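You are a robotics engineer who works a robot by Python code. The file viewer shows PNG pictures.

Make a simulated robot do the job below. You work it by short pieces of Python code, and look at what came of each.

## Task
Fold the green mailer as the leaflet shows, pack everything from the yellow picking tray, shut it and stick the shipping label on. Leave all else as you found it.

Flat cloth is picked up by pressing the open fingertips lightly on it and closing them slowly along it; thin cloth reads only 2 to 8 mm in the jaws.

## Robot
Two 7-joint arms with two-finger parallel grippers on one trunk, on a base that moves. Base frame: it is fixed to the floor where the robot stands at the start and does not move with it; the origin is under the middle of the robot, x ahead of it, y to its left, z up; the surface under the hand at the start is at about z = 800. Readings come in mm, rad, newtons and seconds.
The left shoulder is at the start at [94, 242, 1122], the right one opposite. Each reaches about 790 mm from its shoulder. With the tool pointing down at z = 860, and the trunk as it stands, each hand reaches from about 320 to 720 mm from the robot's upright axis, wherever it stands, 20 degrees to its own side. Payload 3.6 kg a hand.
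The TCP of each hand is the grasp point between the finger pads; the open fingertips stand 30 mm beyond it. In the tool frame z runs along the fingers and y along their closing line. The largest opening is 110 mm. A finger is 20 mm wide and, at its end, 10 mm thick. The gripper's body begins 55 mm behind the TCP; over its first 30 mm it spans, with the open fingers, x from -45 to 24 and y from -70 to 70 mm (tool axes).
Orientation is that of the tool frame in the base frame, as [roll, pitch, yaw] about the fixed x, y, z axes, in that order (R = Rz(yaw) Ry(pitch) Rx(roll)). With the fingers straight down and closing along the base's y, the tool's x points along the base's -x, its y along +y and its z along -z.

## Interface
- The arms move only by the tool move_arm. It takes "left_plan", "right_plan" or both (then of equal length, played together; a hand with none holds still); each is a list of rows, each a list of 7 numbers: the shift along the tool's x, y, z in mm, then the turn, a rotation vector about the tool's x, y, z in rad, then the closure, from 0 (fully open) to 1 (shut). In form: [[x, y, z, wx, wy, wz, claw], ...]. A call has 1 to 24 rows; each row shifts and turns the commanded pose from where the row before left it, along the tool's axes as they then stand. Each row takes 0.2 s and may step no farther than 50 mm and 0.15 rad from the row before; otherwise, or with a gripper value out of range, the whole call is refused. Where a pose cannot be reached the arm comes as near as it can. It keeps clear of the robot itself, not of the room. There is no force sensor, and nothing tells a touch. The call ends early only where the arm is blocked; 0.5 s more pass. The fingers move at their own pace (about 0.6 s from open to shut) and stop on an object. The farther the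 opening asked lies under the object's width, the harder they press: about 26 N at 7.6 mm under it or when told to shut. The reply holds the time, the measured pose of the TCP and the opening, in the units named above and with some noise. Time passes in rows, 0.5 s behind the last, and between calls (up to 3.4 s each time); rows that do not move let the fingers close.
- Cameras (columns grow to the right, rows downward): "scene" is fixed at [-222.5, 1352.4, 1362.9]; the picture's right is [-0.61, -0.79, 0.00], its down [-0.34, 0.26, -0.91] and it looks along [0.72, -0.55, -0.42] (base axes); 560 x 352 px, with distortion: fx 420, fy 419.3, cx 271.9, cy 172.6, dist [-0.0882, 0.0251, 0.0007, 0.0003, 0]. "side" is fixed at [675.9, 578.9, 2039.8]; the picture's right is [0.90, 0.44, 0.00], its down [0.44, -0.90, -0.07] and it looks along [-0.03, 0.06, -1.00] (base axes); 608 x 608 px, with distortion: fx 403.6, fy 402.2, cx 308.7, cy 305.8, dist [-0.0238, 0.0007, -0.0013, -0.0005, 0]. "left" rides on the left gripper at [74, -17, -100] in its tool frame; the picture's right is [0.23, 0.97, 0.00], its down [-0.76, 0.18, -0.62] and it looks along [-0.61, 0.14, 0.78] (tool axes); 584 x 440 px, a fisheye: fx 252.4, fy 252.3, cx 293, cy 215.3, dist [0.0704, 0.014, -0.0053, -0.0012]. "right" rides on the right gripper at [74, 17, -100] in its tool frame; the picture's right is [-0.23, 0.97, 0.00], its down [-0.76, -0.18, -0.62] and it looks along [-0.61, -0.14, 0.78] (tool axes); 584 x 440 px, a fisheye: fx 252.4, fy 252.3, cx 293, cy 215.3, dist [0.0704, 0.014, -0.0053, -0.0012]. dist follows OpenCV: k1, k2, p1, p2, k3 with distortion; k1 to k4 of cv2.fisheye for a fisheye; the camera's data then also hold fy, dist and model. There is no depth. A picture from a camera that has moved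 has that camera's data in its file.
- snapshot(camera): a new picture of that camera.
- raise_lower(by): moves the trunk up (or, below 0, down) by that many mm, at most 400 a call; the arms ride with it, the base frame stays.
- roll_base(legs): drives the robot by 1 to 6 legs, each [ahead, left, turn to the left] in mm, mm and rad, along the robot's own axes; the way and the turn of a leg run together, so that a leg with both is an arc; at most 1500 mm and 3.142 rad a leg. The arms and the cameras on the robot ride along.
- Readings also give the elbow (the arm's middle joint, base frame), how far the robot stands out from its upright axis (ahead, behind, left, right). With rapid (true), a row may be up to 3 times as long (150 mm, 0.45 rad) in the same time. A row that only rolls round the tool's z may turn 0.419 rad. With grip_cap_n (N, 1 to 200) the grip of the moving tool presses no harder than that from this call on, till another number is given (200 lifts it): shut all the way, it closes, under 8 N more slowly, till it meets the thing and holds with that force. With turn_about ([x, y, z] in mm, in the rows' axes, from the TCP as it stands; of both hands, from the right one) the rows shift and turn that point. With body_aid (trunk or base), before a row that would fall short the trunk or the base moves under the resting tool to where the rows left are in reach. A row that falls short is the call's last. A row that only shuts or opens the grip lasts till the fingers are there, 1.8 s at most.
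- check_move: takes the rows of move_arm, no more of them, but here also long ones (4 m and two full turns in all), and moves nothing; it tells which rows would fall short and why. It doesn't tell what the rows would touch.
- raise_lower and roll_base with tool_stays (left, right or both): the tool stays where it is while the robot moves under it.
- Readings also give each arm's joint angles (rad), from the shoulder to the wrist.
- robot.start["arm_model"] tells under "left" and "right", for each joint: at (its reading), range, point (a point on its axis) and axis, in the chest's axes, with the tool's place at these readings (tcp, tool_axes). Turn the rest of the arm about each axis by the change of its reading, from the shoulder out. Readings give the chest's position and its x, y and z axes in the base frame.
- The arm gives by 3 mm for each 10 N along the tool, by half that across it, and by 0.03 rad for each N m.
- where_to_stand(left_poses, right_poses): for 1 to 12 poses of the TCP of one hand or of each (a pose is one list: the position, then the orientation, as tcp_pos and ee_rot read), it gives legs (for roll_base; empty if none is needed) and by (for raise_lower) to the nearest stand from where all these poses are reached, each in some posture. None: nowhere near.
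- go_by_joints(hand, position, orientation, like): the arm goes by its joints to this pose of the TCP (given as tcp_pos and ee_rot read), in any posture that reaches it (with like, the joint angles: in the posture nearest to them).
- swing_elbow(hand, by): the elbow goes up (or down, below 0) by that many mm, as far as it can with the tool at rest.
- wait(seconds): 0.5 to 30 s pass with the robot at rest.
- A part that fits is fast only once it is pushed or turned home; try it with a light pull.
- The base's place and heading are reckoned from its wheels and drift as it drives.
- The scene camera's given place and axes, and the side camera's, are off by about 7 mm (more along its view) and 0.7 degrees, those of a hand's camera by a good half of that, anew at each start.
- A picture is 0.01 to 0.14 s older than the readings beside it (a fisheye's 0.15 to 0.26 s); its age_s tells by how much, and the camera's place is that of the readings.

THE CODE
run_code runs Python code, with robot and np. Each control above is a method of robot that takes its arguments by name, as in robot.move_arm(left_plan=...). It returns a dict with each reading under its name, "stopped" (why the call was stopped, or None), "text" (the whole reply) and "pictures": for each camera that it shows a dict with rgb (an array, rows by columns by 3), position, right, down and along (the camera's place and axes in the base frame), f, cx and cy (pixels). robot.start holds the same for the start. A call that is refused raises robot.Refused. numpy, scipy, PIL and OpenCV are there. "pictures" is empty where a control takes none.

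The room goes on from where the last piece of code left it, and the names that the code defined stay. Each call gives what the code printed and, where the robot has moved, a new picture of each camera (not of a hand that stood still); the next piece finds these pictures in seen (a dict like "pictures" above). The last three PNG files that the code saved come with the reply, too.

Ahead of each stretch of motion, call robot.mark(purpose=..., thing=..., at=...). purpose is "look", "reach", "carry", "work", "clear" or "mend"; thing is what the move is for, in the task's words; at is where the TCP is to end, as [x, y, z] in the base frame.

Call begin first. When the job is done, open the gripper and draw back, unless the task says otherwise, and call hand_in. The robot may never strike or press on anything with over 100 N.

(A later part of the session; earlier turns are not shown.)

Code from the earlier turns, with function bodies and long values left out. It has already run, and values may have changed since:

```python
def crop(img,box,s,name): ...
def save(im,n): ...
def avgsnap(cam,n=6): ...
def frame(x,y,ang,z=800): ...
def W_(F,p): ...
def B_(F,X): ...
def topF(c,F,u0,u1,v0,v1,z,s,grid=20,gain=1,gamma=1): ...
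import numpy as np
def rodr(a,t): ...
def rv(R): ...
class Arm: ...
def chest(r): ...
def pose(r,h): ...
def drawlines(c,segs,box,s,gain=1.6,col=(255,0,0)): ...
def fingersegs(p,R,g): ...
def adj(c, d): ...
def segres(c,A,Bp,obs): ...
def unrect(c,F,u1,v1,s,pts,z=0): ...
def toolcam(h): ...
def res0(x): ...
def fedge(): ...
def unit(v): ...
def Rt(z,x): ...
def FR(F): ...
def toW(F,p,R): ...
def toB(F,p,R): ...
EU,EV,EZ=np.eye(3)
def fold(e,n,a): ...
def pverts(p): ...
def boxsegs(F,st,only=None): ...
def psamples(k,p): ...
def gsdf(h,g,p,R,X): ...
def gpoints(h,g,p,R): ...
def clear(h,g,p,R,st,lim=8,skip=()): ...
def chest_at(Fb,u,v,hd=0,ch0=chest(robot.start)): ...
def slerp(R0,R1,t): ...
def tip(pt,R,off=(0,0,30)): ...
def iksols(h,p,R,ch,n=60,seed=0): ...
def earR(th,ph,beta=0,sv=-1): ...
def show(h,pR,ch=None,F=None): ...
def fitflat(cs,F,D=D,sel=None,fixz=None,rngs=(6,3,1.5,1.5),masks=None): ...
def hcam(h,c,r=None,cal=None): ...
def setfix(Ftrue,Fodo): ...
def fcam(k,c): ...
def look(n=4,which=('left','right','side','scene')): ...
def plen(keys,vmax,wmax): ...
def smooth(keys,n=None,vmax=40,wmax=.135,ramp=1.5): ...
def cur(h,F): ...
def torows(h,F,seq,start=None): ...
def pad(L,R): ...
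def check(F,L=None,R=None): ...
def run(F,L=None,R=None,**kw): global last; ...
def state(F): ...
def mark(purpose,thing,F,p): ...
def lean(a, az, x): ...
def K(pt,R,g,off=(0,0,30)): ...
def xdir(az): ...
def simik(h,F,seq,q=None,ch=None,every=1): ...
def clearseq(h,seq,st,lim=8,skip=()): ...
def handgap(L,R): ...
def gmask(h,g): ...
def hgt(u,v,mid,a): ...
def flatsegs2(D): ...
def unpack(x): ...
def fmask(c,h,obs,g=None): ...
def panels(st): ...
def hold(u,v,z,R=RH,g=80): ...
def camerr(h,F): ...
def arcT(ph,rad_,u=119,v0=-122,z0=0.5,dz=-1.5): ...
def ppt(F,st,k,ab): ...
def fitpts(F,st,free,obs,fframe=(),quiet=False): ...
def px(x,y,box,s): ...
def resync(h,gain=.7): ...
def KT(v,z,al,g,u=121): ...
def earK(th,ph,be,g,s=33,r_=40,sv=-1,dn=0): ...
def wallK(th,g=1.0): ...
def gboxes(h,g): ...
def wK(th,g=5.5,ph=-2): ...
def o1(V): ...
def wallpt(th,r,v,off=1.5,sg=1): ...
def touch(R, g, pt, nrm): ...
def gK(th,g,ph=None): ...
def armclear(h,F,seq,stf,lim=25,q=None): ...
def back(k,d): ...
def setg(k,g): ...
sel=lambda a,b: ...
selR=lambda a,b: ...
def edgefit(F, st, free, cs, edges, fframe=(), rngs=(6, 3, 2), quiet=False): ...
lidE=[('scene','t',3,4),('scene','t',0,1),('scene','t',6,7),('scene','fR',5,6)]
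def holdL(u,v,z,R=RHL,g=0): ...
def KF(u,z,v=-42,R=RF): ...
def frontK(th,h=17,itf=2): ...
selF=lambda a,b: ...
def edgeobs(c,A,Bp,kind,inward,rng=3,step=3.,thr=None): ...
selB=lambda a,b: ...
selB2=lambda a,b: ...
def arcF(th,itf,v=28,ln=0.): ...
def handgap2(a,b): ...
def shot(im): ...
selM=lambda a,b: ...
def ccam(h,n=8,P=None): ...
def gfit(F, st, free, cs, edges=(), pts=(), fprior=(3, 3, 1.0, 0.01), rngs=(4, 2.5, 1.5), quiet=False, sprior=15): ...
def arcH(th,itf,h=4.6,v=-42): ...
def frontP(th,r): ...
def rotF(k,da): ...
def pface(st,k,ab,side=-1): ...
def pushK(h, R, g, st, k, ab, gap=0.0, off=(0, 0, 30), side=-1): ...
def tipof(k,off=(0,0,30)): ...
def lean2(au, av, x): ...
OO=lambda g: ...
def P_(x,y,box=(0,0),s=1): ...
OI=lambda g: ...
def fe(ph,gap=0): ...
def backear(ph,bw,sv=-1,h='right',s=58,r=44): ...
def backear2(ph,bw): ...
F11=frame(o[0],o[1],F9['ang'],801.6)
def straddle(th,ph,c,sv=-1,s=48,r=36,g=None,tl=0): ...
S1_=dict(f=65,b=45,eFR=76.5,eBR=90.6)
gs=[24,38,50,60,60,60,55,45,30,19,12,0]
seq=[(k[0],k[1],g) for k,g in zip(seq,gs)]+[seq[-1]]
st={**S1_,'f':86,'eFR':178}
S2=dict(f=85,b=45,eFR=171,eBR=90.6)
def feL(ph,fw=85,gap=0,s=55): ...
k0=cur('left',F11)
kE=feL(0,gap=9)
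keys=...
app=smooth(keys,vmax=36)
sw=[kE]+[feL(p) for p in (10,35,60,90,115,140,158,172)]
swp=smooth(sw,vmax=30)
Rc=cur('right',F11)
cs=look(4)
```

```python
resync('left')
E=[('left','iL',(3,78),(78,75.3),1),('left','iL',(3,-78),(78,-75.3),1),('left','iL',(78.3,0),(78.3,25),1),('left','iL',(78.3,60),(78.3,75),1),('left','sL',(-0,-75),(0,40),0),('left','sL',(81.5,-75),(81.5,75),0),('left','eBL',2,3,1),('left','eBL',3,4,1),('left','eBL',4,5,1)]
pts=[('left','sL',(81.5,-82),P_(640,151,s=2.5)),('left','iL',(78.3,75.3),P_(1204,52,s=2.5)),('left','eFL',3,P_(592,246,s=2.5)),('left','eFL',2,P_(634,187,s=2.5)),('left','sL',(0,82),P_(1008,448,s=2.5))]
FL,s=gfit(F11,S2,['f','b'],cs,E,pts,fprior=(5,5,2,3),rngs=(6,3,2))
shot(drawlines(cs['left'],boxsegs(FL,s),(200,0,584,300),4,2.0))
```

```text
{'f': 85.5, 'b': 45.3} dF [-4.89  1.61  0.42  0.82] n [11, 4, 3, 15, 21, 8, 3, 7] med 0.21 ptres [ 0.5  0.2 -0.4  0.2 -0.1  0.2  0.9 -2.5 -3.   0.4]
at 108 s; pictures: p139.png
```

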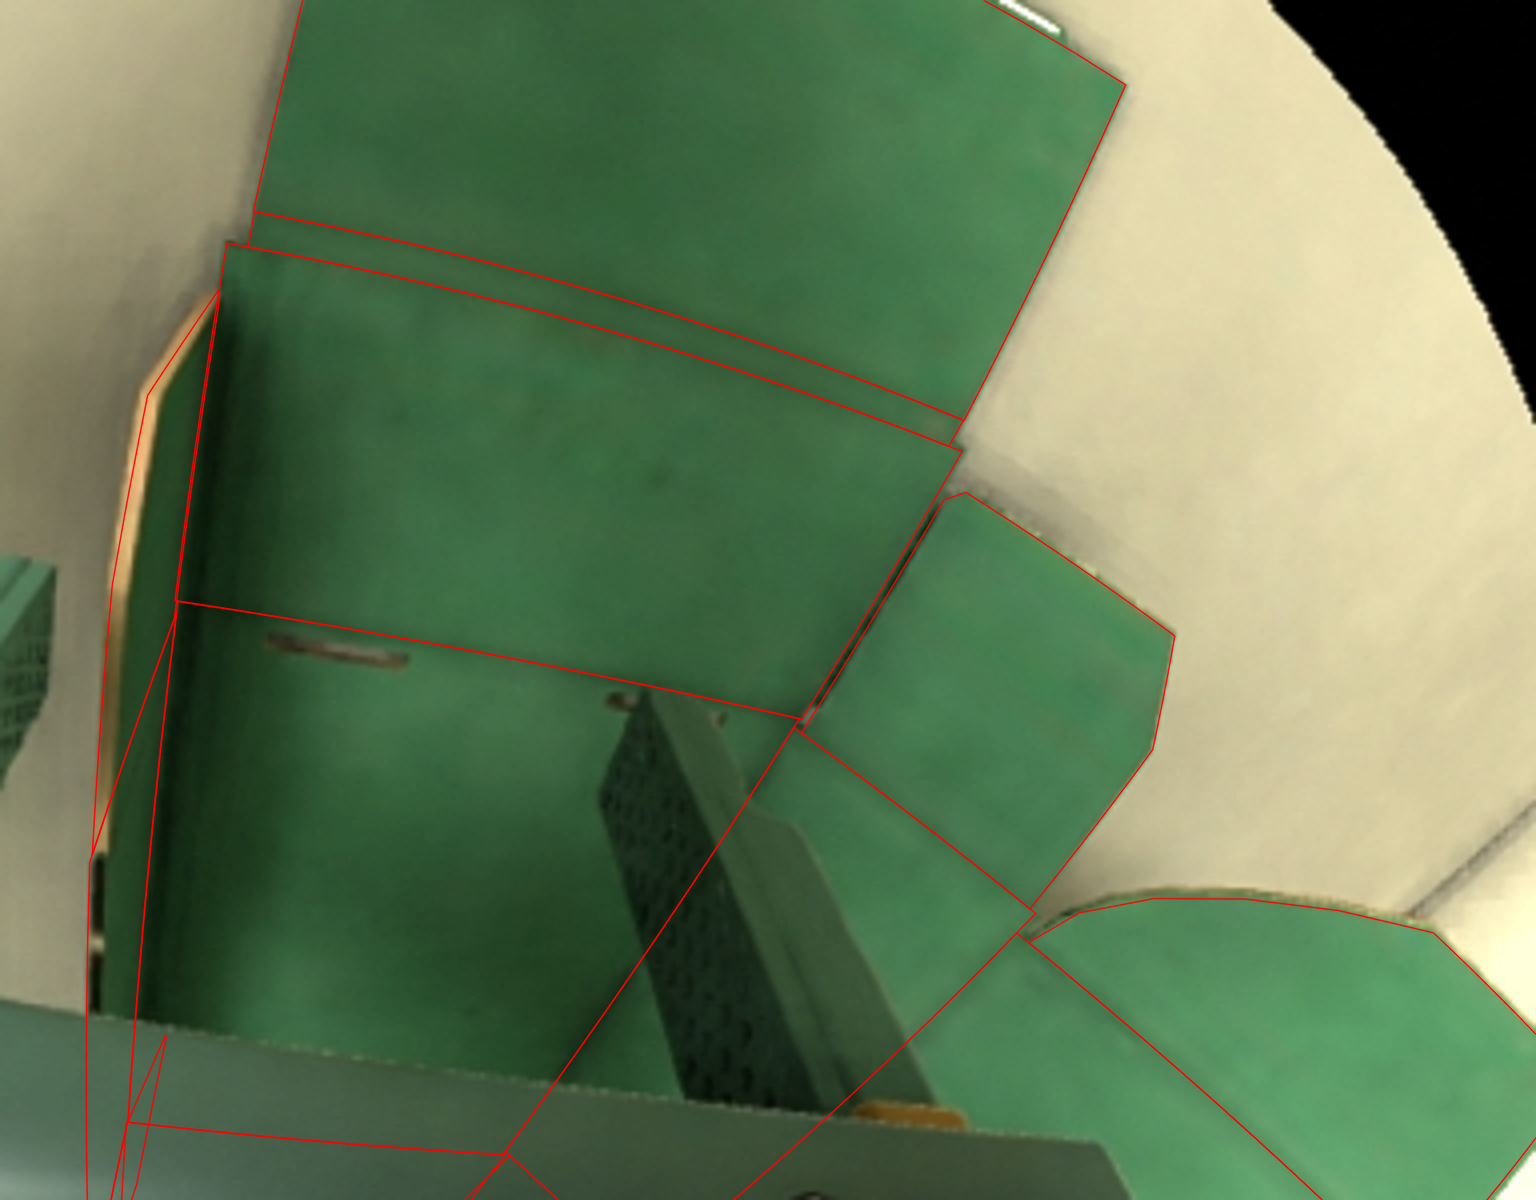

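```python
FL=frame(FL['o'][0],FL['o'][1],FL['ang'],801.8)
kE=feL(0,gap=8)
keys=[cur('left',FL),(kE[0]+[-1,0,22],kE[1],80),(kE[0]+[1,0,3],kE[1],80)]+[feL(p) for p in (12,35,60,90,115,140,158,172)]
seq=smooth(keys,vmax=28)
print([tipof(s_,OO(80)).round(0).tolist() for s_ in seq])
c0=[clear('left',80,s_[0],s_[1],S2,lim=3) for s_ in seq[:2]]; print(c0)
if not any(c0):
    mark('work','front left ear of the green mailer',FL,seq[-1][0]); run(FL,L=seq)
    cs=look(4)
    st={**S2,'eFL':171}
    shot(drawlines(cs['left'],boxsegs(FL,st),(0,0,584,440),2.5,2.0))
    shot(drawlines(cs['side'],boxsegs(FL,st),(130,240,330,470),4,1.8))
```

```text
[[-100.0, 176.0, 77.0], [-100.0, 177.0, 50.0], [-82.0, 178.0, 43.0], [-59.0, 172.0, 45.0], [-41.0, 156.0, 47.0], [-30.0, 133.0, 48.0], [-31.0, 108.0, 48.0], [-43.0, 85.0, 46.0], [-64.0, 71.0, 45.0], [-72.0, 68.0, 44.0]]
[[], []]
left tip [-25.3  68.7  36.9] err [ 2.   0.3 -0.1] [ 0.1 -0.  -0.2] gap 79.2 q [ 1.21  0.59 -1.1   1.9   2.03 -1.96  0.39] elb [-104.  384.  186.]
right tip [-78.9 -86.   34.8] err [-0.2 -1.   0. ] [ 0.2 -0.1  0.3] gap 8.6 q [ 1.68  0.49 -1.7   2.1  -2.35  1.76 -0.59] elb [-142. -369.  289.]
t 110.0 chest [33.1, 273.9, 1126.1]
at 110 s; pictures: scene, left, side, p140.png, p141.png
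```

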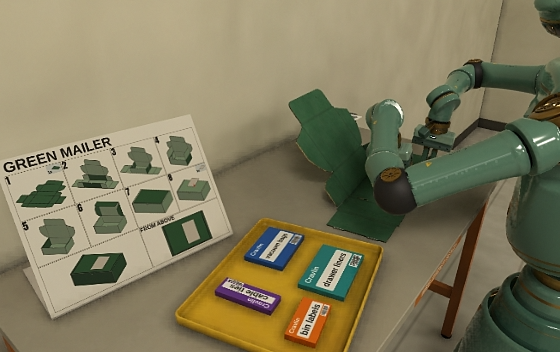

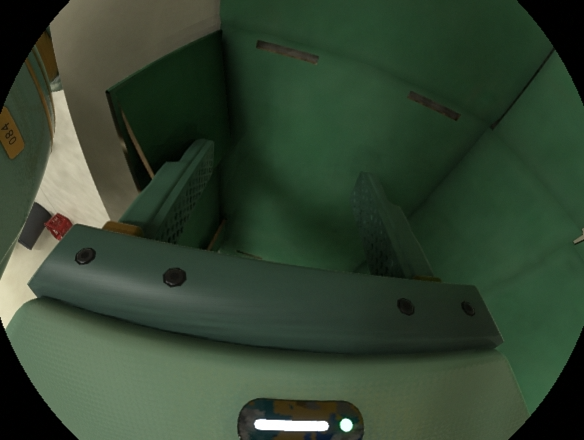

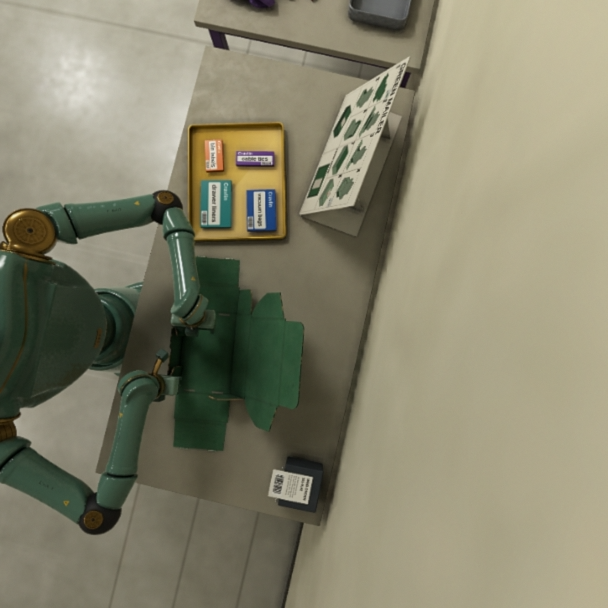

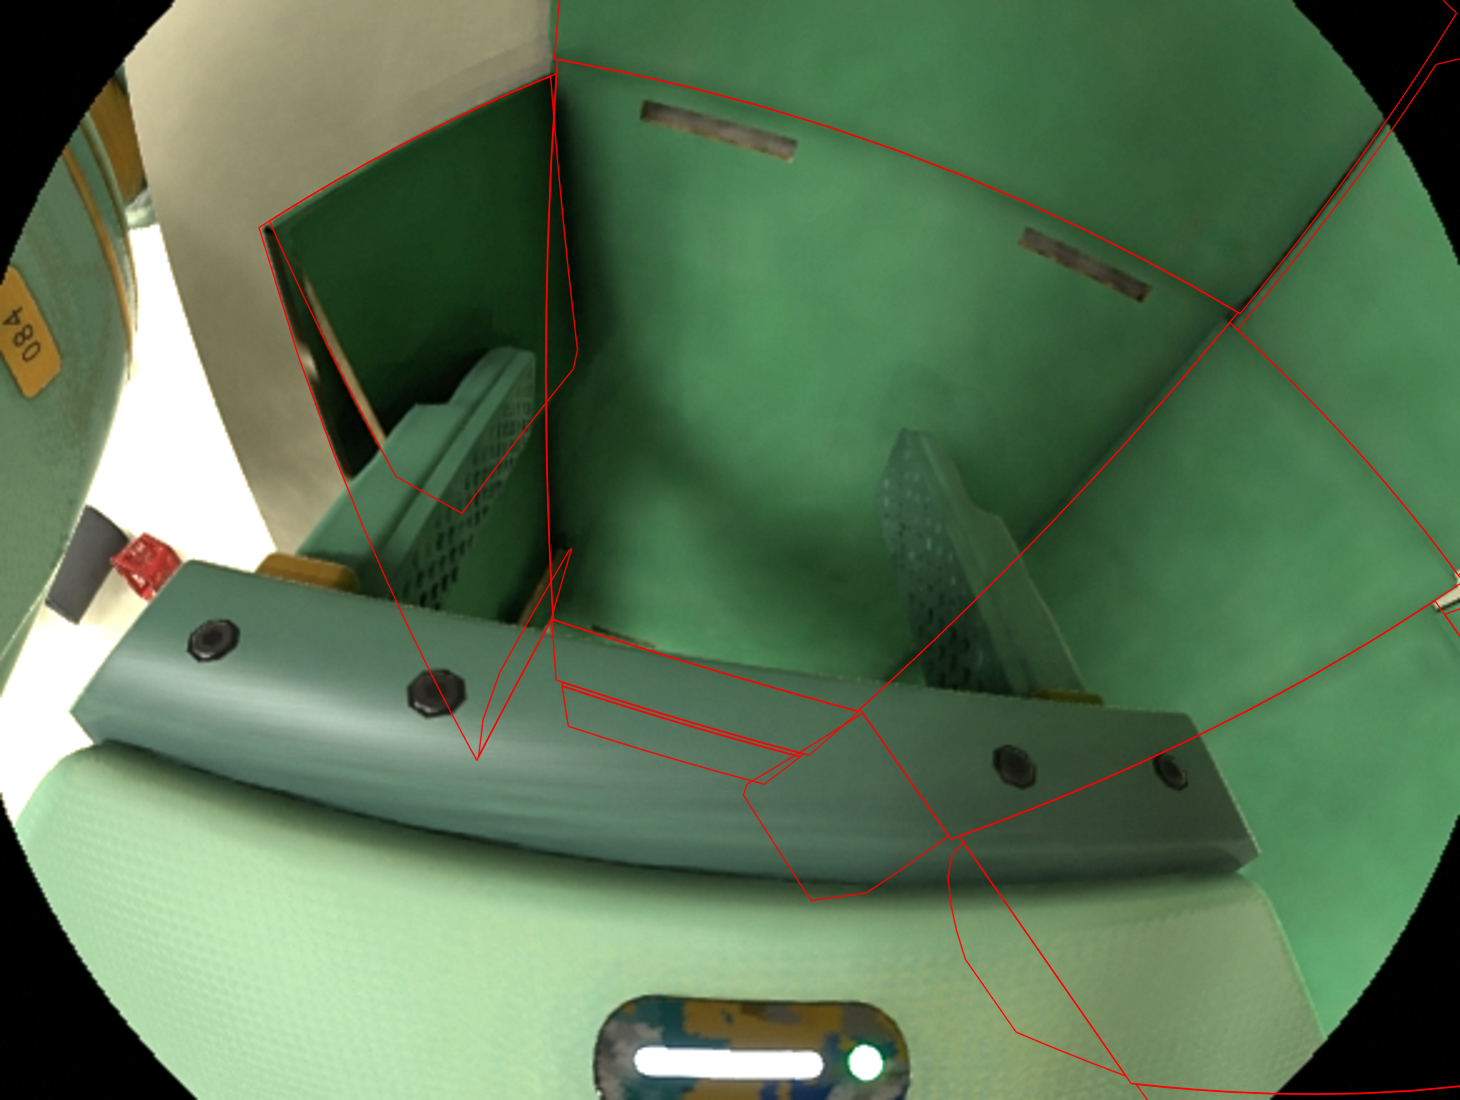

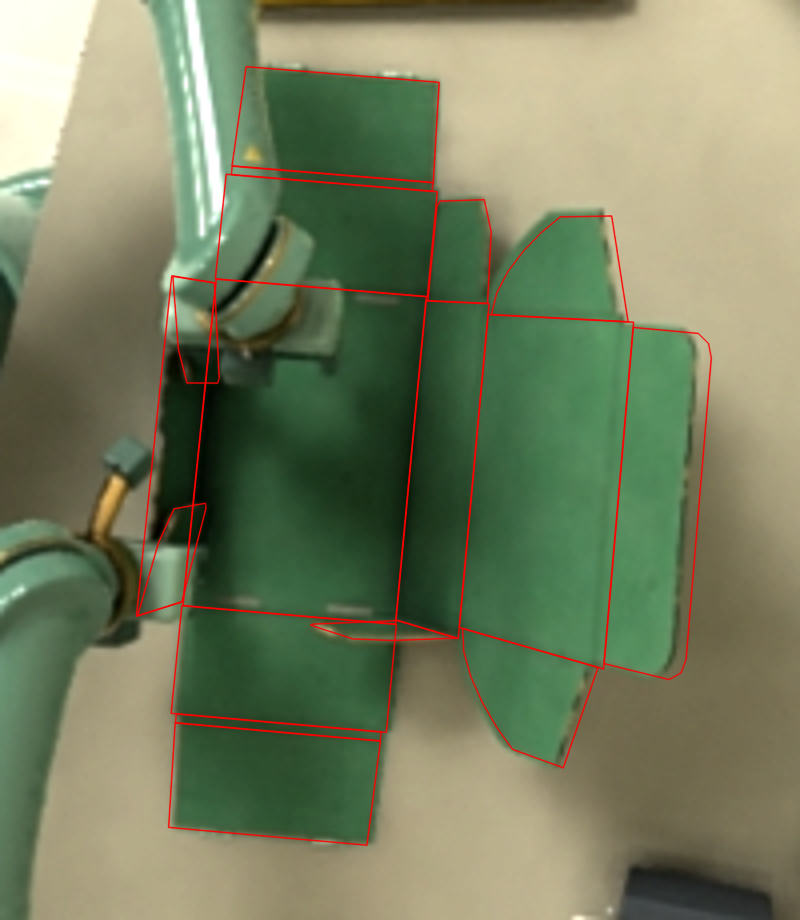

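```python
_,s2=edgefit(F11,dict(S2,b=48),['b'],cs,lidE)
S3=dict(f=85,b=48,eFR=171,eBR=89,eFL=88)
TB=[(0,48,28,32,100,46,58),(8,58,24,32,100,46,58),(25,66,17,30,92,46,56),(60,69,6,28,55,43,53),(90,69,-5,24,15,37,52),(120,67,-10,20,5,29,55),(150,64,-12,16,5,23,59),(171,62,-12,14,5,21,60)]
def beL(t,gap=0):
    ph,bw,au,av,g,r,s=t; st={**S3,'b':bw,'eBL':ph}; return pushK('left',lean2(au,av,EV),g,st,'eBL',(s,r),off=OI(g),gap=gap),st
Rc=cur('right',FL)
KB=[beL(t) for t in TB]
for t,(k,st) in zip(TB,KB): print(t[:2],tipof(k,OI(k[2])),clear('left',k[2],k[0],k[1],st,lim=20),min(handgap2(k,Rc).values()),'cam',(k[0]+k[1]@np.array([81,-19,-109])).round(0))
kB0=beL(TB[0],gap=8)[0]
keys=[cur('left',FL),feL(140),feL(105),feL(75,gap=2),K([75,200,42],lean2(12,22,EV),92,OI(92)),K([112,226,30],lean2(24,30,EV),98,OI(98)),(kB0[0]+[4,24,-1],kB0[1],100),kB0]
app=smooth(keys,vmax=36)
for i,s_ in enumerate(app): print(i,tipof(s_,OI(s_[2])),clear('left',s_[2],s_[0],s_[1],{**S3,'eFL':170 if i<4 else 82},lim=12))
check(FL,L=app); q=simik('left',FL,app+[k for k,_ in KB],every=4)
```

```text
{'b': 47.0} [0. 0. 0.] 20.96 n 47 med 1.18
(0, 48) [121.2 180.   24.9] ['eBL:tip+:0'] 185 cam [ 95. 318. 133.]
(8, 58) [106.4 180.7  37.5] ['eBL:tip+:0'] 178 cam [ 72. 320. 141.]
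(25, 66) [ 86.  176.6  47.3] ['eBL:tip+:0', 'fL:body:18'] 172 cam [ 43. 315. 147.]
(60, 69) [ 58.5 157.1  53.8] ['eBL:tip+:0'] 151 cam [ 16. 294. 144.]
(90, 69) [ 46.  132.2  52.2] ['eBL:tip-:0'] 118 cam [  6. 263. 143.]
(120, 67) [ 44.6 102.5  46.1] ['eBL:tip+:0'] 86 cam [  0. 226. 143.]
(150, 64) [59.7 74.2 35.1] ['eFL:body:13', 'eBL:tip+:0'] 65 cam [ 11. 190. 139.]
(171, 62) [79.  63.4 24. ] ['base:tip-:18', 'eFL:body:19', 'b:tip+:8', 'eBL:tip+:0', 'lid:body:13', 'fL:body:15'] 61 cam [ 29. 175. 132.]
0 [29.4 72.9 32.7] ['eFL:tip-:10']
1 [53.3 95.8 40.6] []
2 [ 58.6 129.9  46.4] []
3 [ 55.8 160.1  47.1] []
4 [ 65.  184.6  44.7] []
5 [ 77.7 203.9  41. ] []
6 [ 97.7 221.7  34.9] []
7 [120.6 221.7  26. ] []
8 [130.6 191.9  18.7] []
9 [127.2 180.   19.6] ['eBL:tip+:8']
left 10 rows, max step 33.7 0.126
every row is in reach
0 [ 1.23  0.59 -1.11  1.88  2.02 -1.95  0.36] 0.0 [-102.  390.  190.]
4 [ 1.21  0.89 -1.03  1.86  2.15 -1.89  0.04] 0.0 [-144.  469.  218.]
8 [ 1.34  0.65 -1.09  1.1   2.59 -2.15 -0.16] 0.0 [-96. 406. 221.]
12 [ 1.21  0.84 -0.97  1.61  2.37 -1.9  -0.1 ] 0.0 [-135.  457.  212.]
16 [ 1.21  0.61 -1.12  1.9   1.61 -1.78  0.2 ] 0.0 [-106.  394.  185.]
17 [ 1.23  0.54 -1.14  1.78  1.58 -1.79  0.17] 0.0 [-97. 373. 184.]
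at 110 s; pictures: scene, side
```

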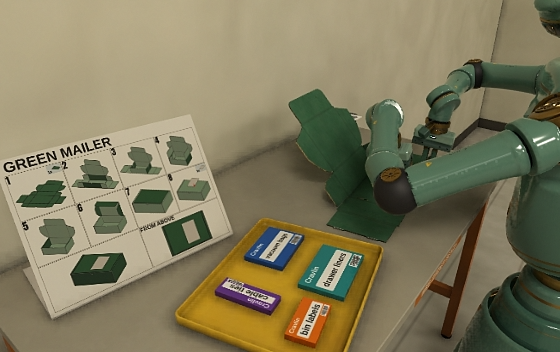

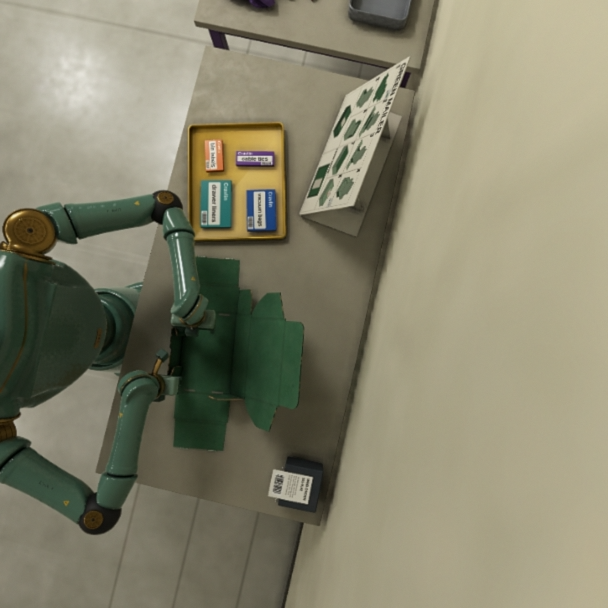

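```python
mark('reach','back left ear of the green mailer',FL,kB0[0]); run(FL,L=app)
sw=smooth([kB0]+[k for k,_ in KB[1:5]],vmax=28)
gs=[k[2] for k in sw]; gs=[gs[0]]+gs[:-1]
sw=[(k[0],k[1],(g+k[2])/2) for k,g in zip(sw,gs)]+[sw[-1]]
mark('work','back left ear of the green mailer',FL,sw[-1][0]); run(FL,L=sw)
cs=look(4)
st=KB[4][1]
shot(drawlines(cs['left'],boxsegs(FL,st),(0,0,584,440),2.5,2.0))
shot(drawlines(cs['side'],boxsegs(FL,st),(130,240,330,470),4,1.8))
```

```text
left tip [ 79.1 179.4  44.6] err [ 0.3 -0.6 -0.8] [ 0.1 -0.1  0.4] gap 100.6 q [ 1.3   0.63 -1.02  1.13  2.56 -2.17 -0.11] elb [-97. 399. 215.]
right tip [-78.4 -85.5  34.9] err [ 0.2 -0.4  0.1] [ 0.1 -0.1  0.1] gap 8.5 q [ 1.68  0.49 -1.7   2.1  -2.35  1.76 -0.59] elb [-142. -371.  288.]
t 112.9 chest [33.0, 272.3, 1127.5]
left tip [ 33.5 133.3  52. ] err [-0.2  1.2  0.9] [-0.2 -0.1  0.7] gap 14.7 q [ 1.05  0.8  -0.86  1.96  1.83 -1.76  0.02] elb [-150.  448.  177.]
right tip [-78.4 -87.9  36.8] err [ 0.3 -2.9  2. ] [ 0.2 -0.  -0.7] gap 9.6 q [ 1.68  0.5  -1.69  2.1  -2.35  1.77 -0.58] elb [-140. -369.  289.]
t 115.0 chest [32.9, 272.5, 1126.5]
at 115 s; pictures: scene, left, side, p142.png, p143.png
```

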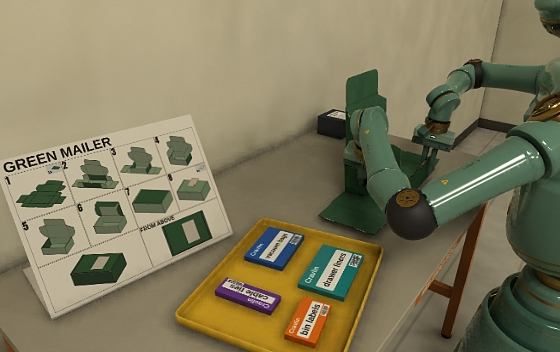

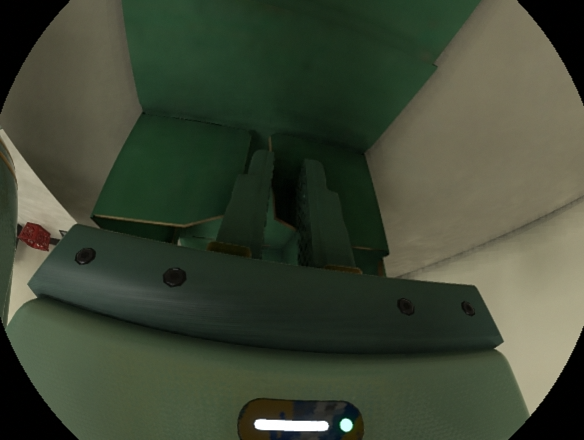

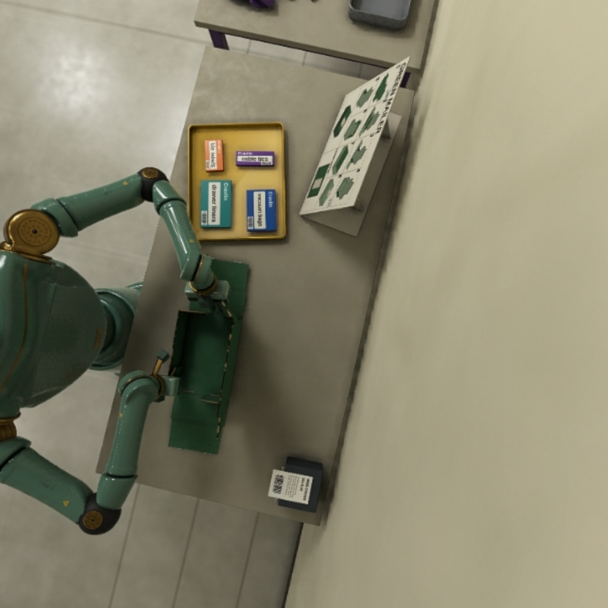

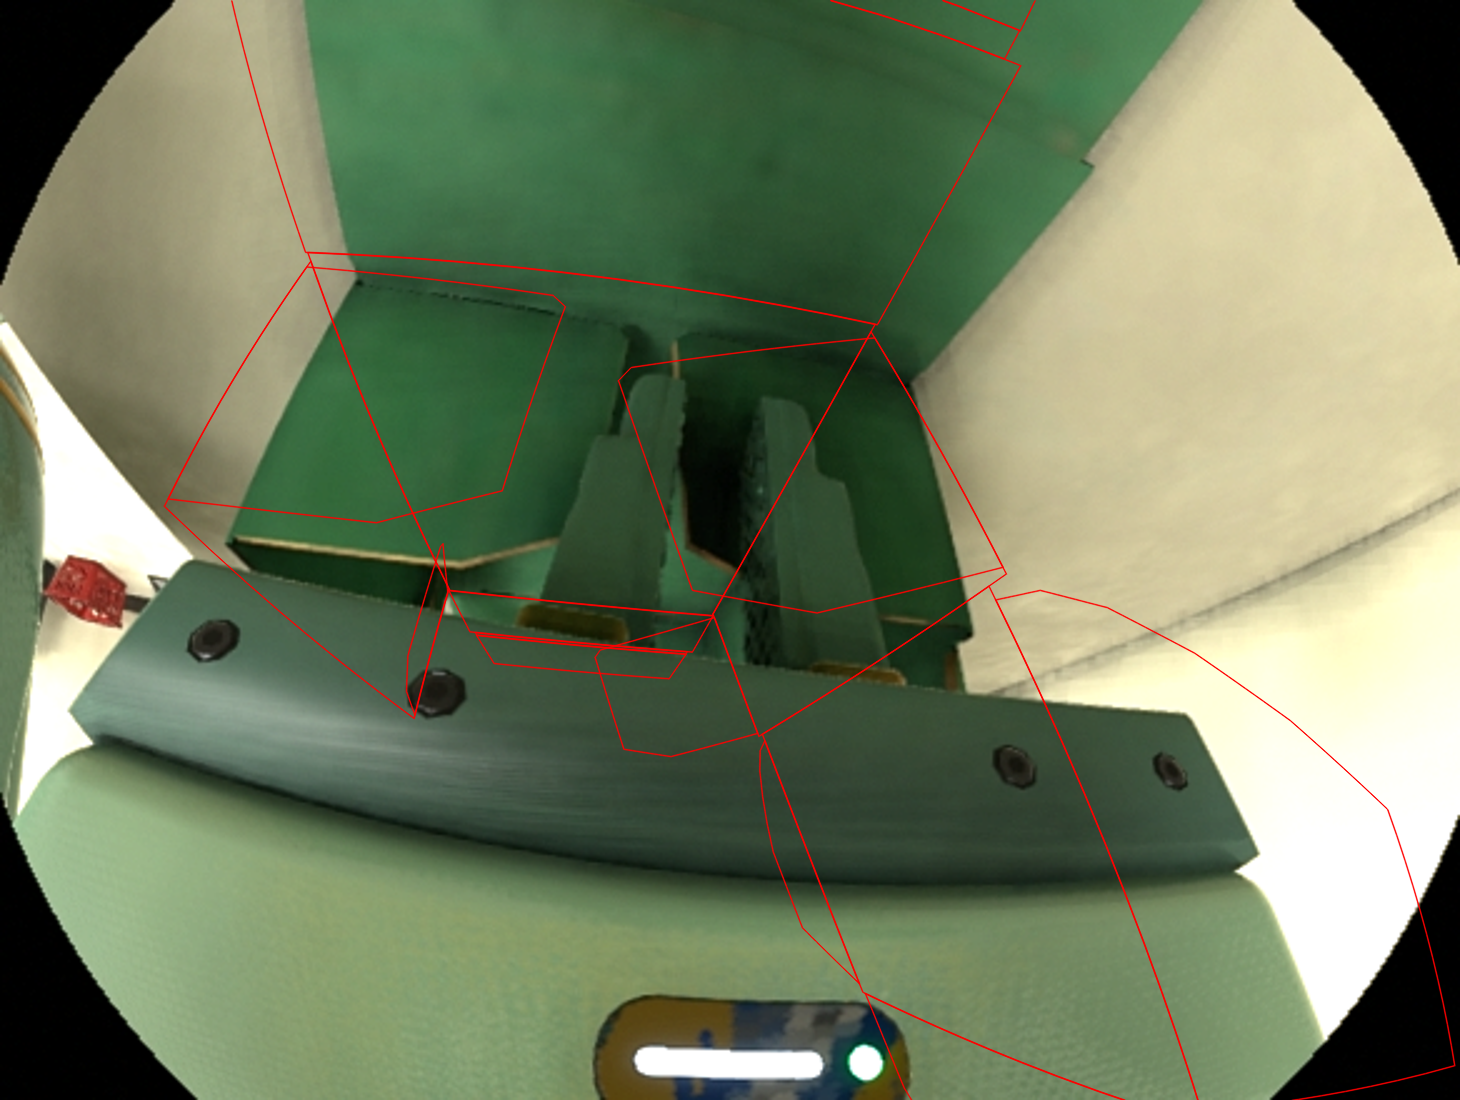

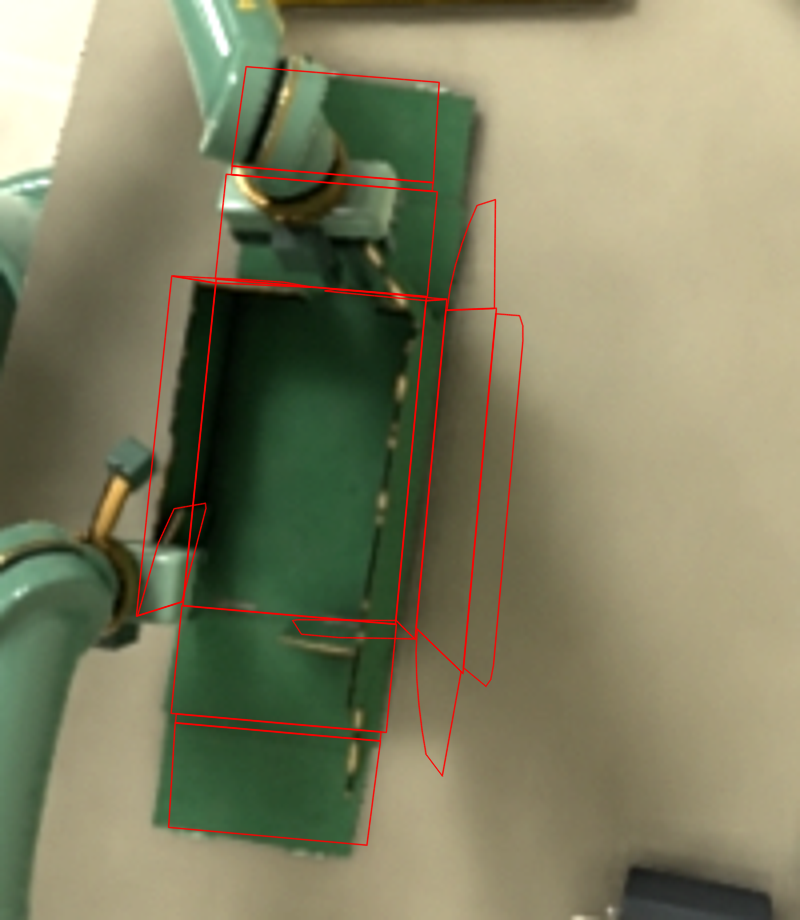

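```python
cs=look(8)
crop(np.clip(cs['scene']['rgb']*1.4,0,255).astype(np.uint8),(300,55,470,245),6,'z1.png')
crop(np.clip(cs['side']['rgb']*1.9,0,255).astype(np.uint8),(155,250,270,400),8,'z2.png')
shot(drawlines(cs['right'],[],(0,0,584,440),2.5,2.2))
```

```text
at 115 s; pictures: z1.png, z2.png, p144.png
```

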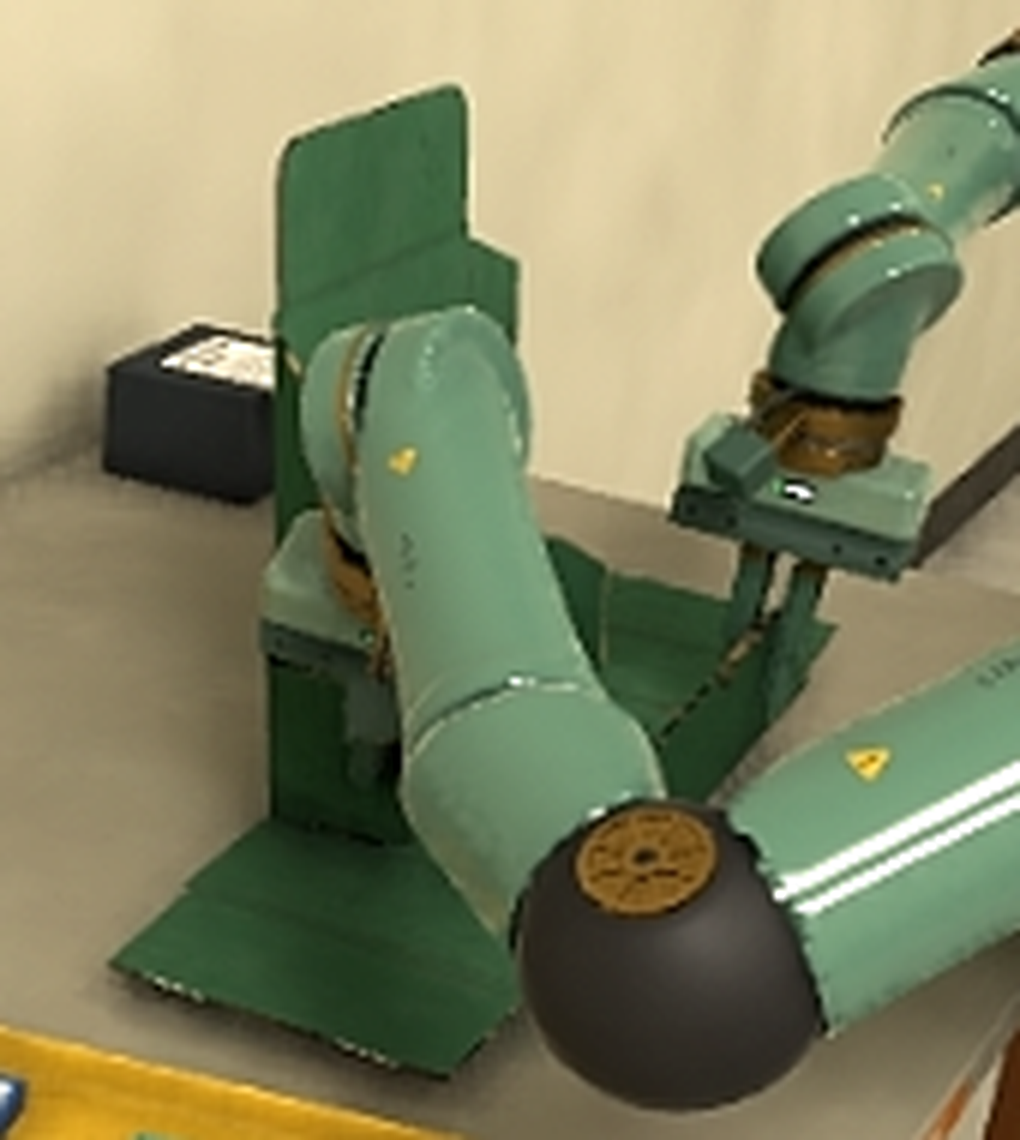

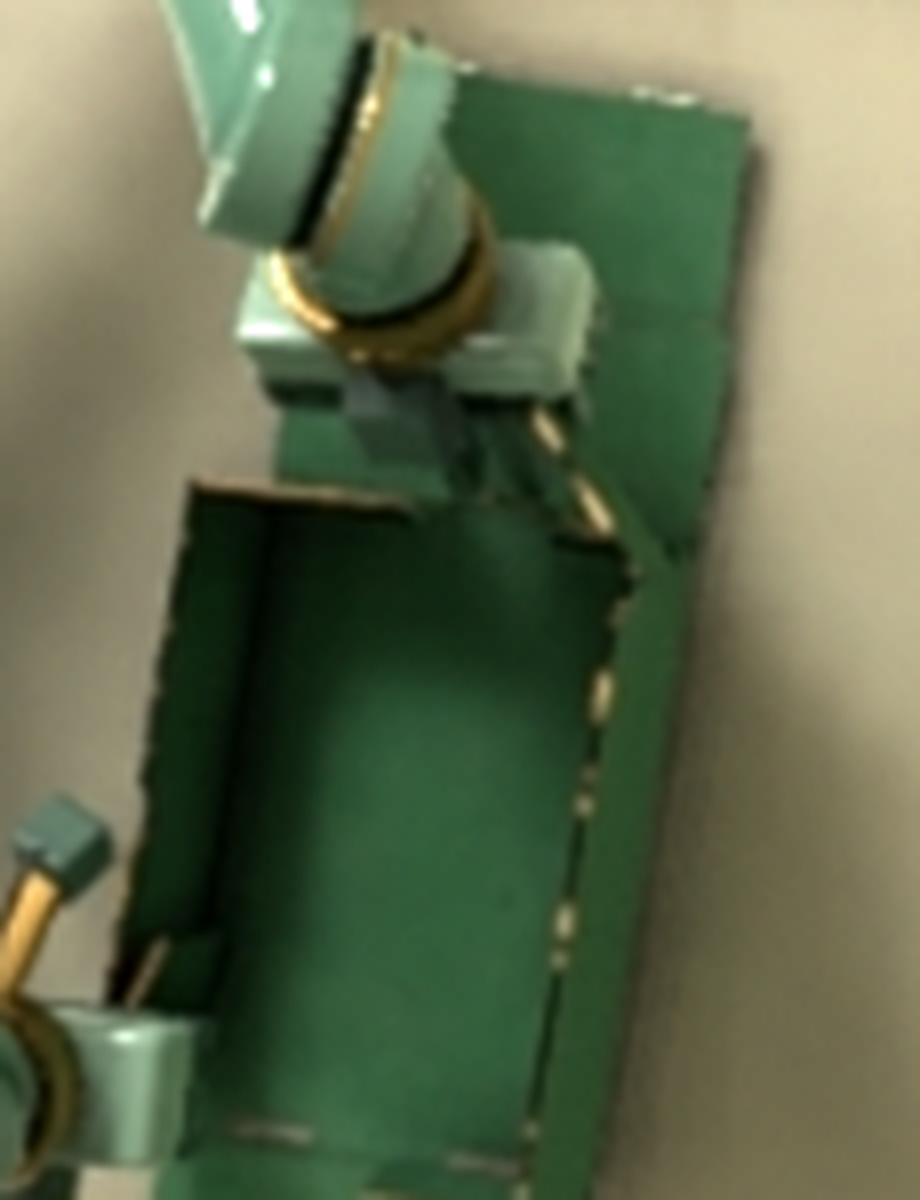

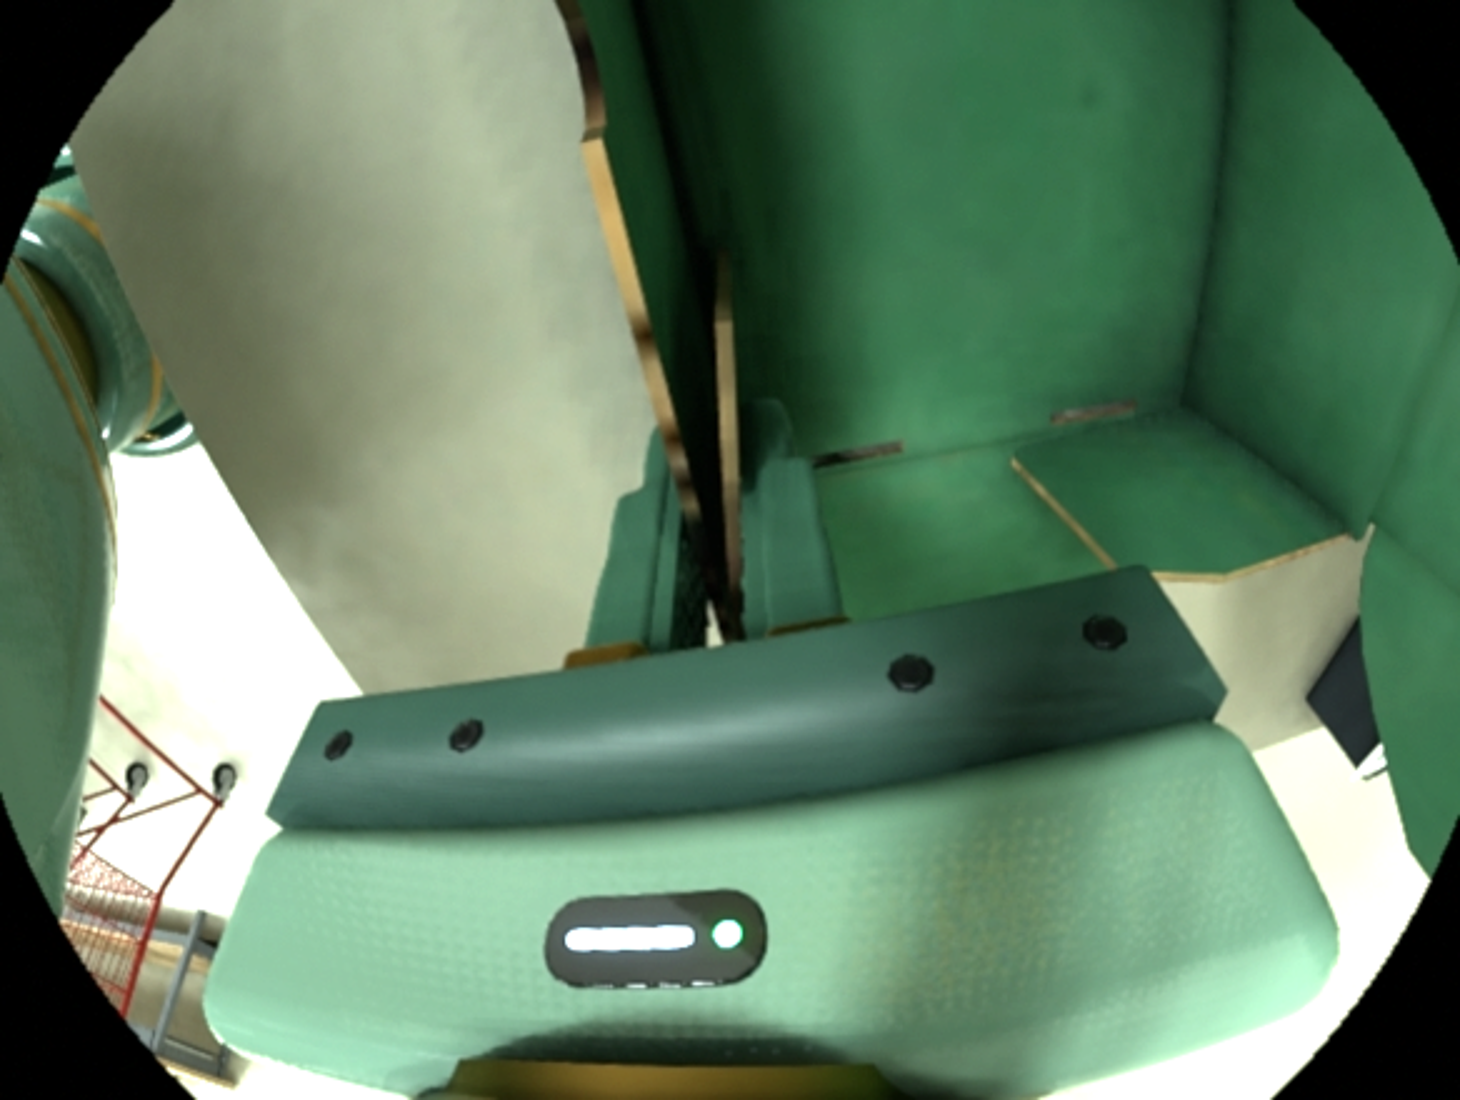

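```python
k0=cur('left',FL); k1=(k0[0]+np.array([2,60,0]),k0[1],14)
seq=smooth([setg(k0,14),k1],n=4,ramp=1.5); seq=[setg(k,k0[2]) for k in seq]
mark('mend','back left ear of the green mailer',FL,seq[-1][0]); run(FL,L=seq)
cs=look(4)
st={**S3,'b':68,'eBL':40}
shot(drawlines(cs['left'],boxsegs(FL,st),(0,0,584,440),2.5,2.0))
shot(drawlines(cs['side'],boxsegs(FL,st),(130,240,330,470),4,1.8))
```

```text
left tip [ 35.  192.2  50.7] err [-0.6 -0.1 -0.4] [0.  0.  0.3] gap 14.9 q [ 0.99  0.95 -0.79  1.96  1.91 -1.72 -0.14] elb [-180.  483.  194.]
right tip [-79.4 -85.4  36.1] err [-0.8 -0.2  1.3] [-0.1 -0.2  0. ] gap 8.7 q [ 1.68  0.49 -1.7   2.1  -2.35  1.77 -0.59] elb [-139. -368.  291.]
t 116.2 chest [32.9, 272.6, 1126.5]
at 116 s; pictures: scene, left, side, p145.png, p146.png
```

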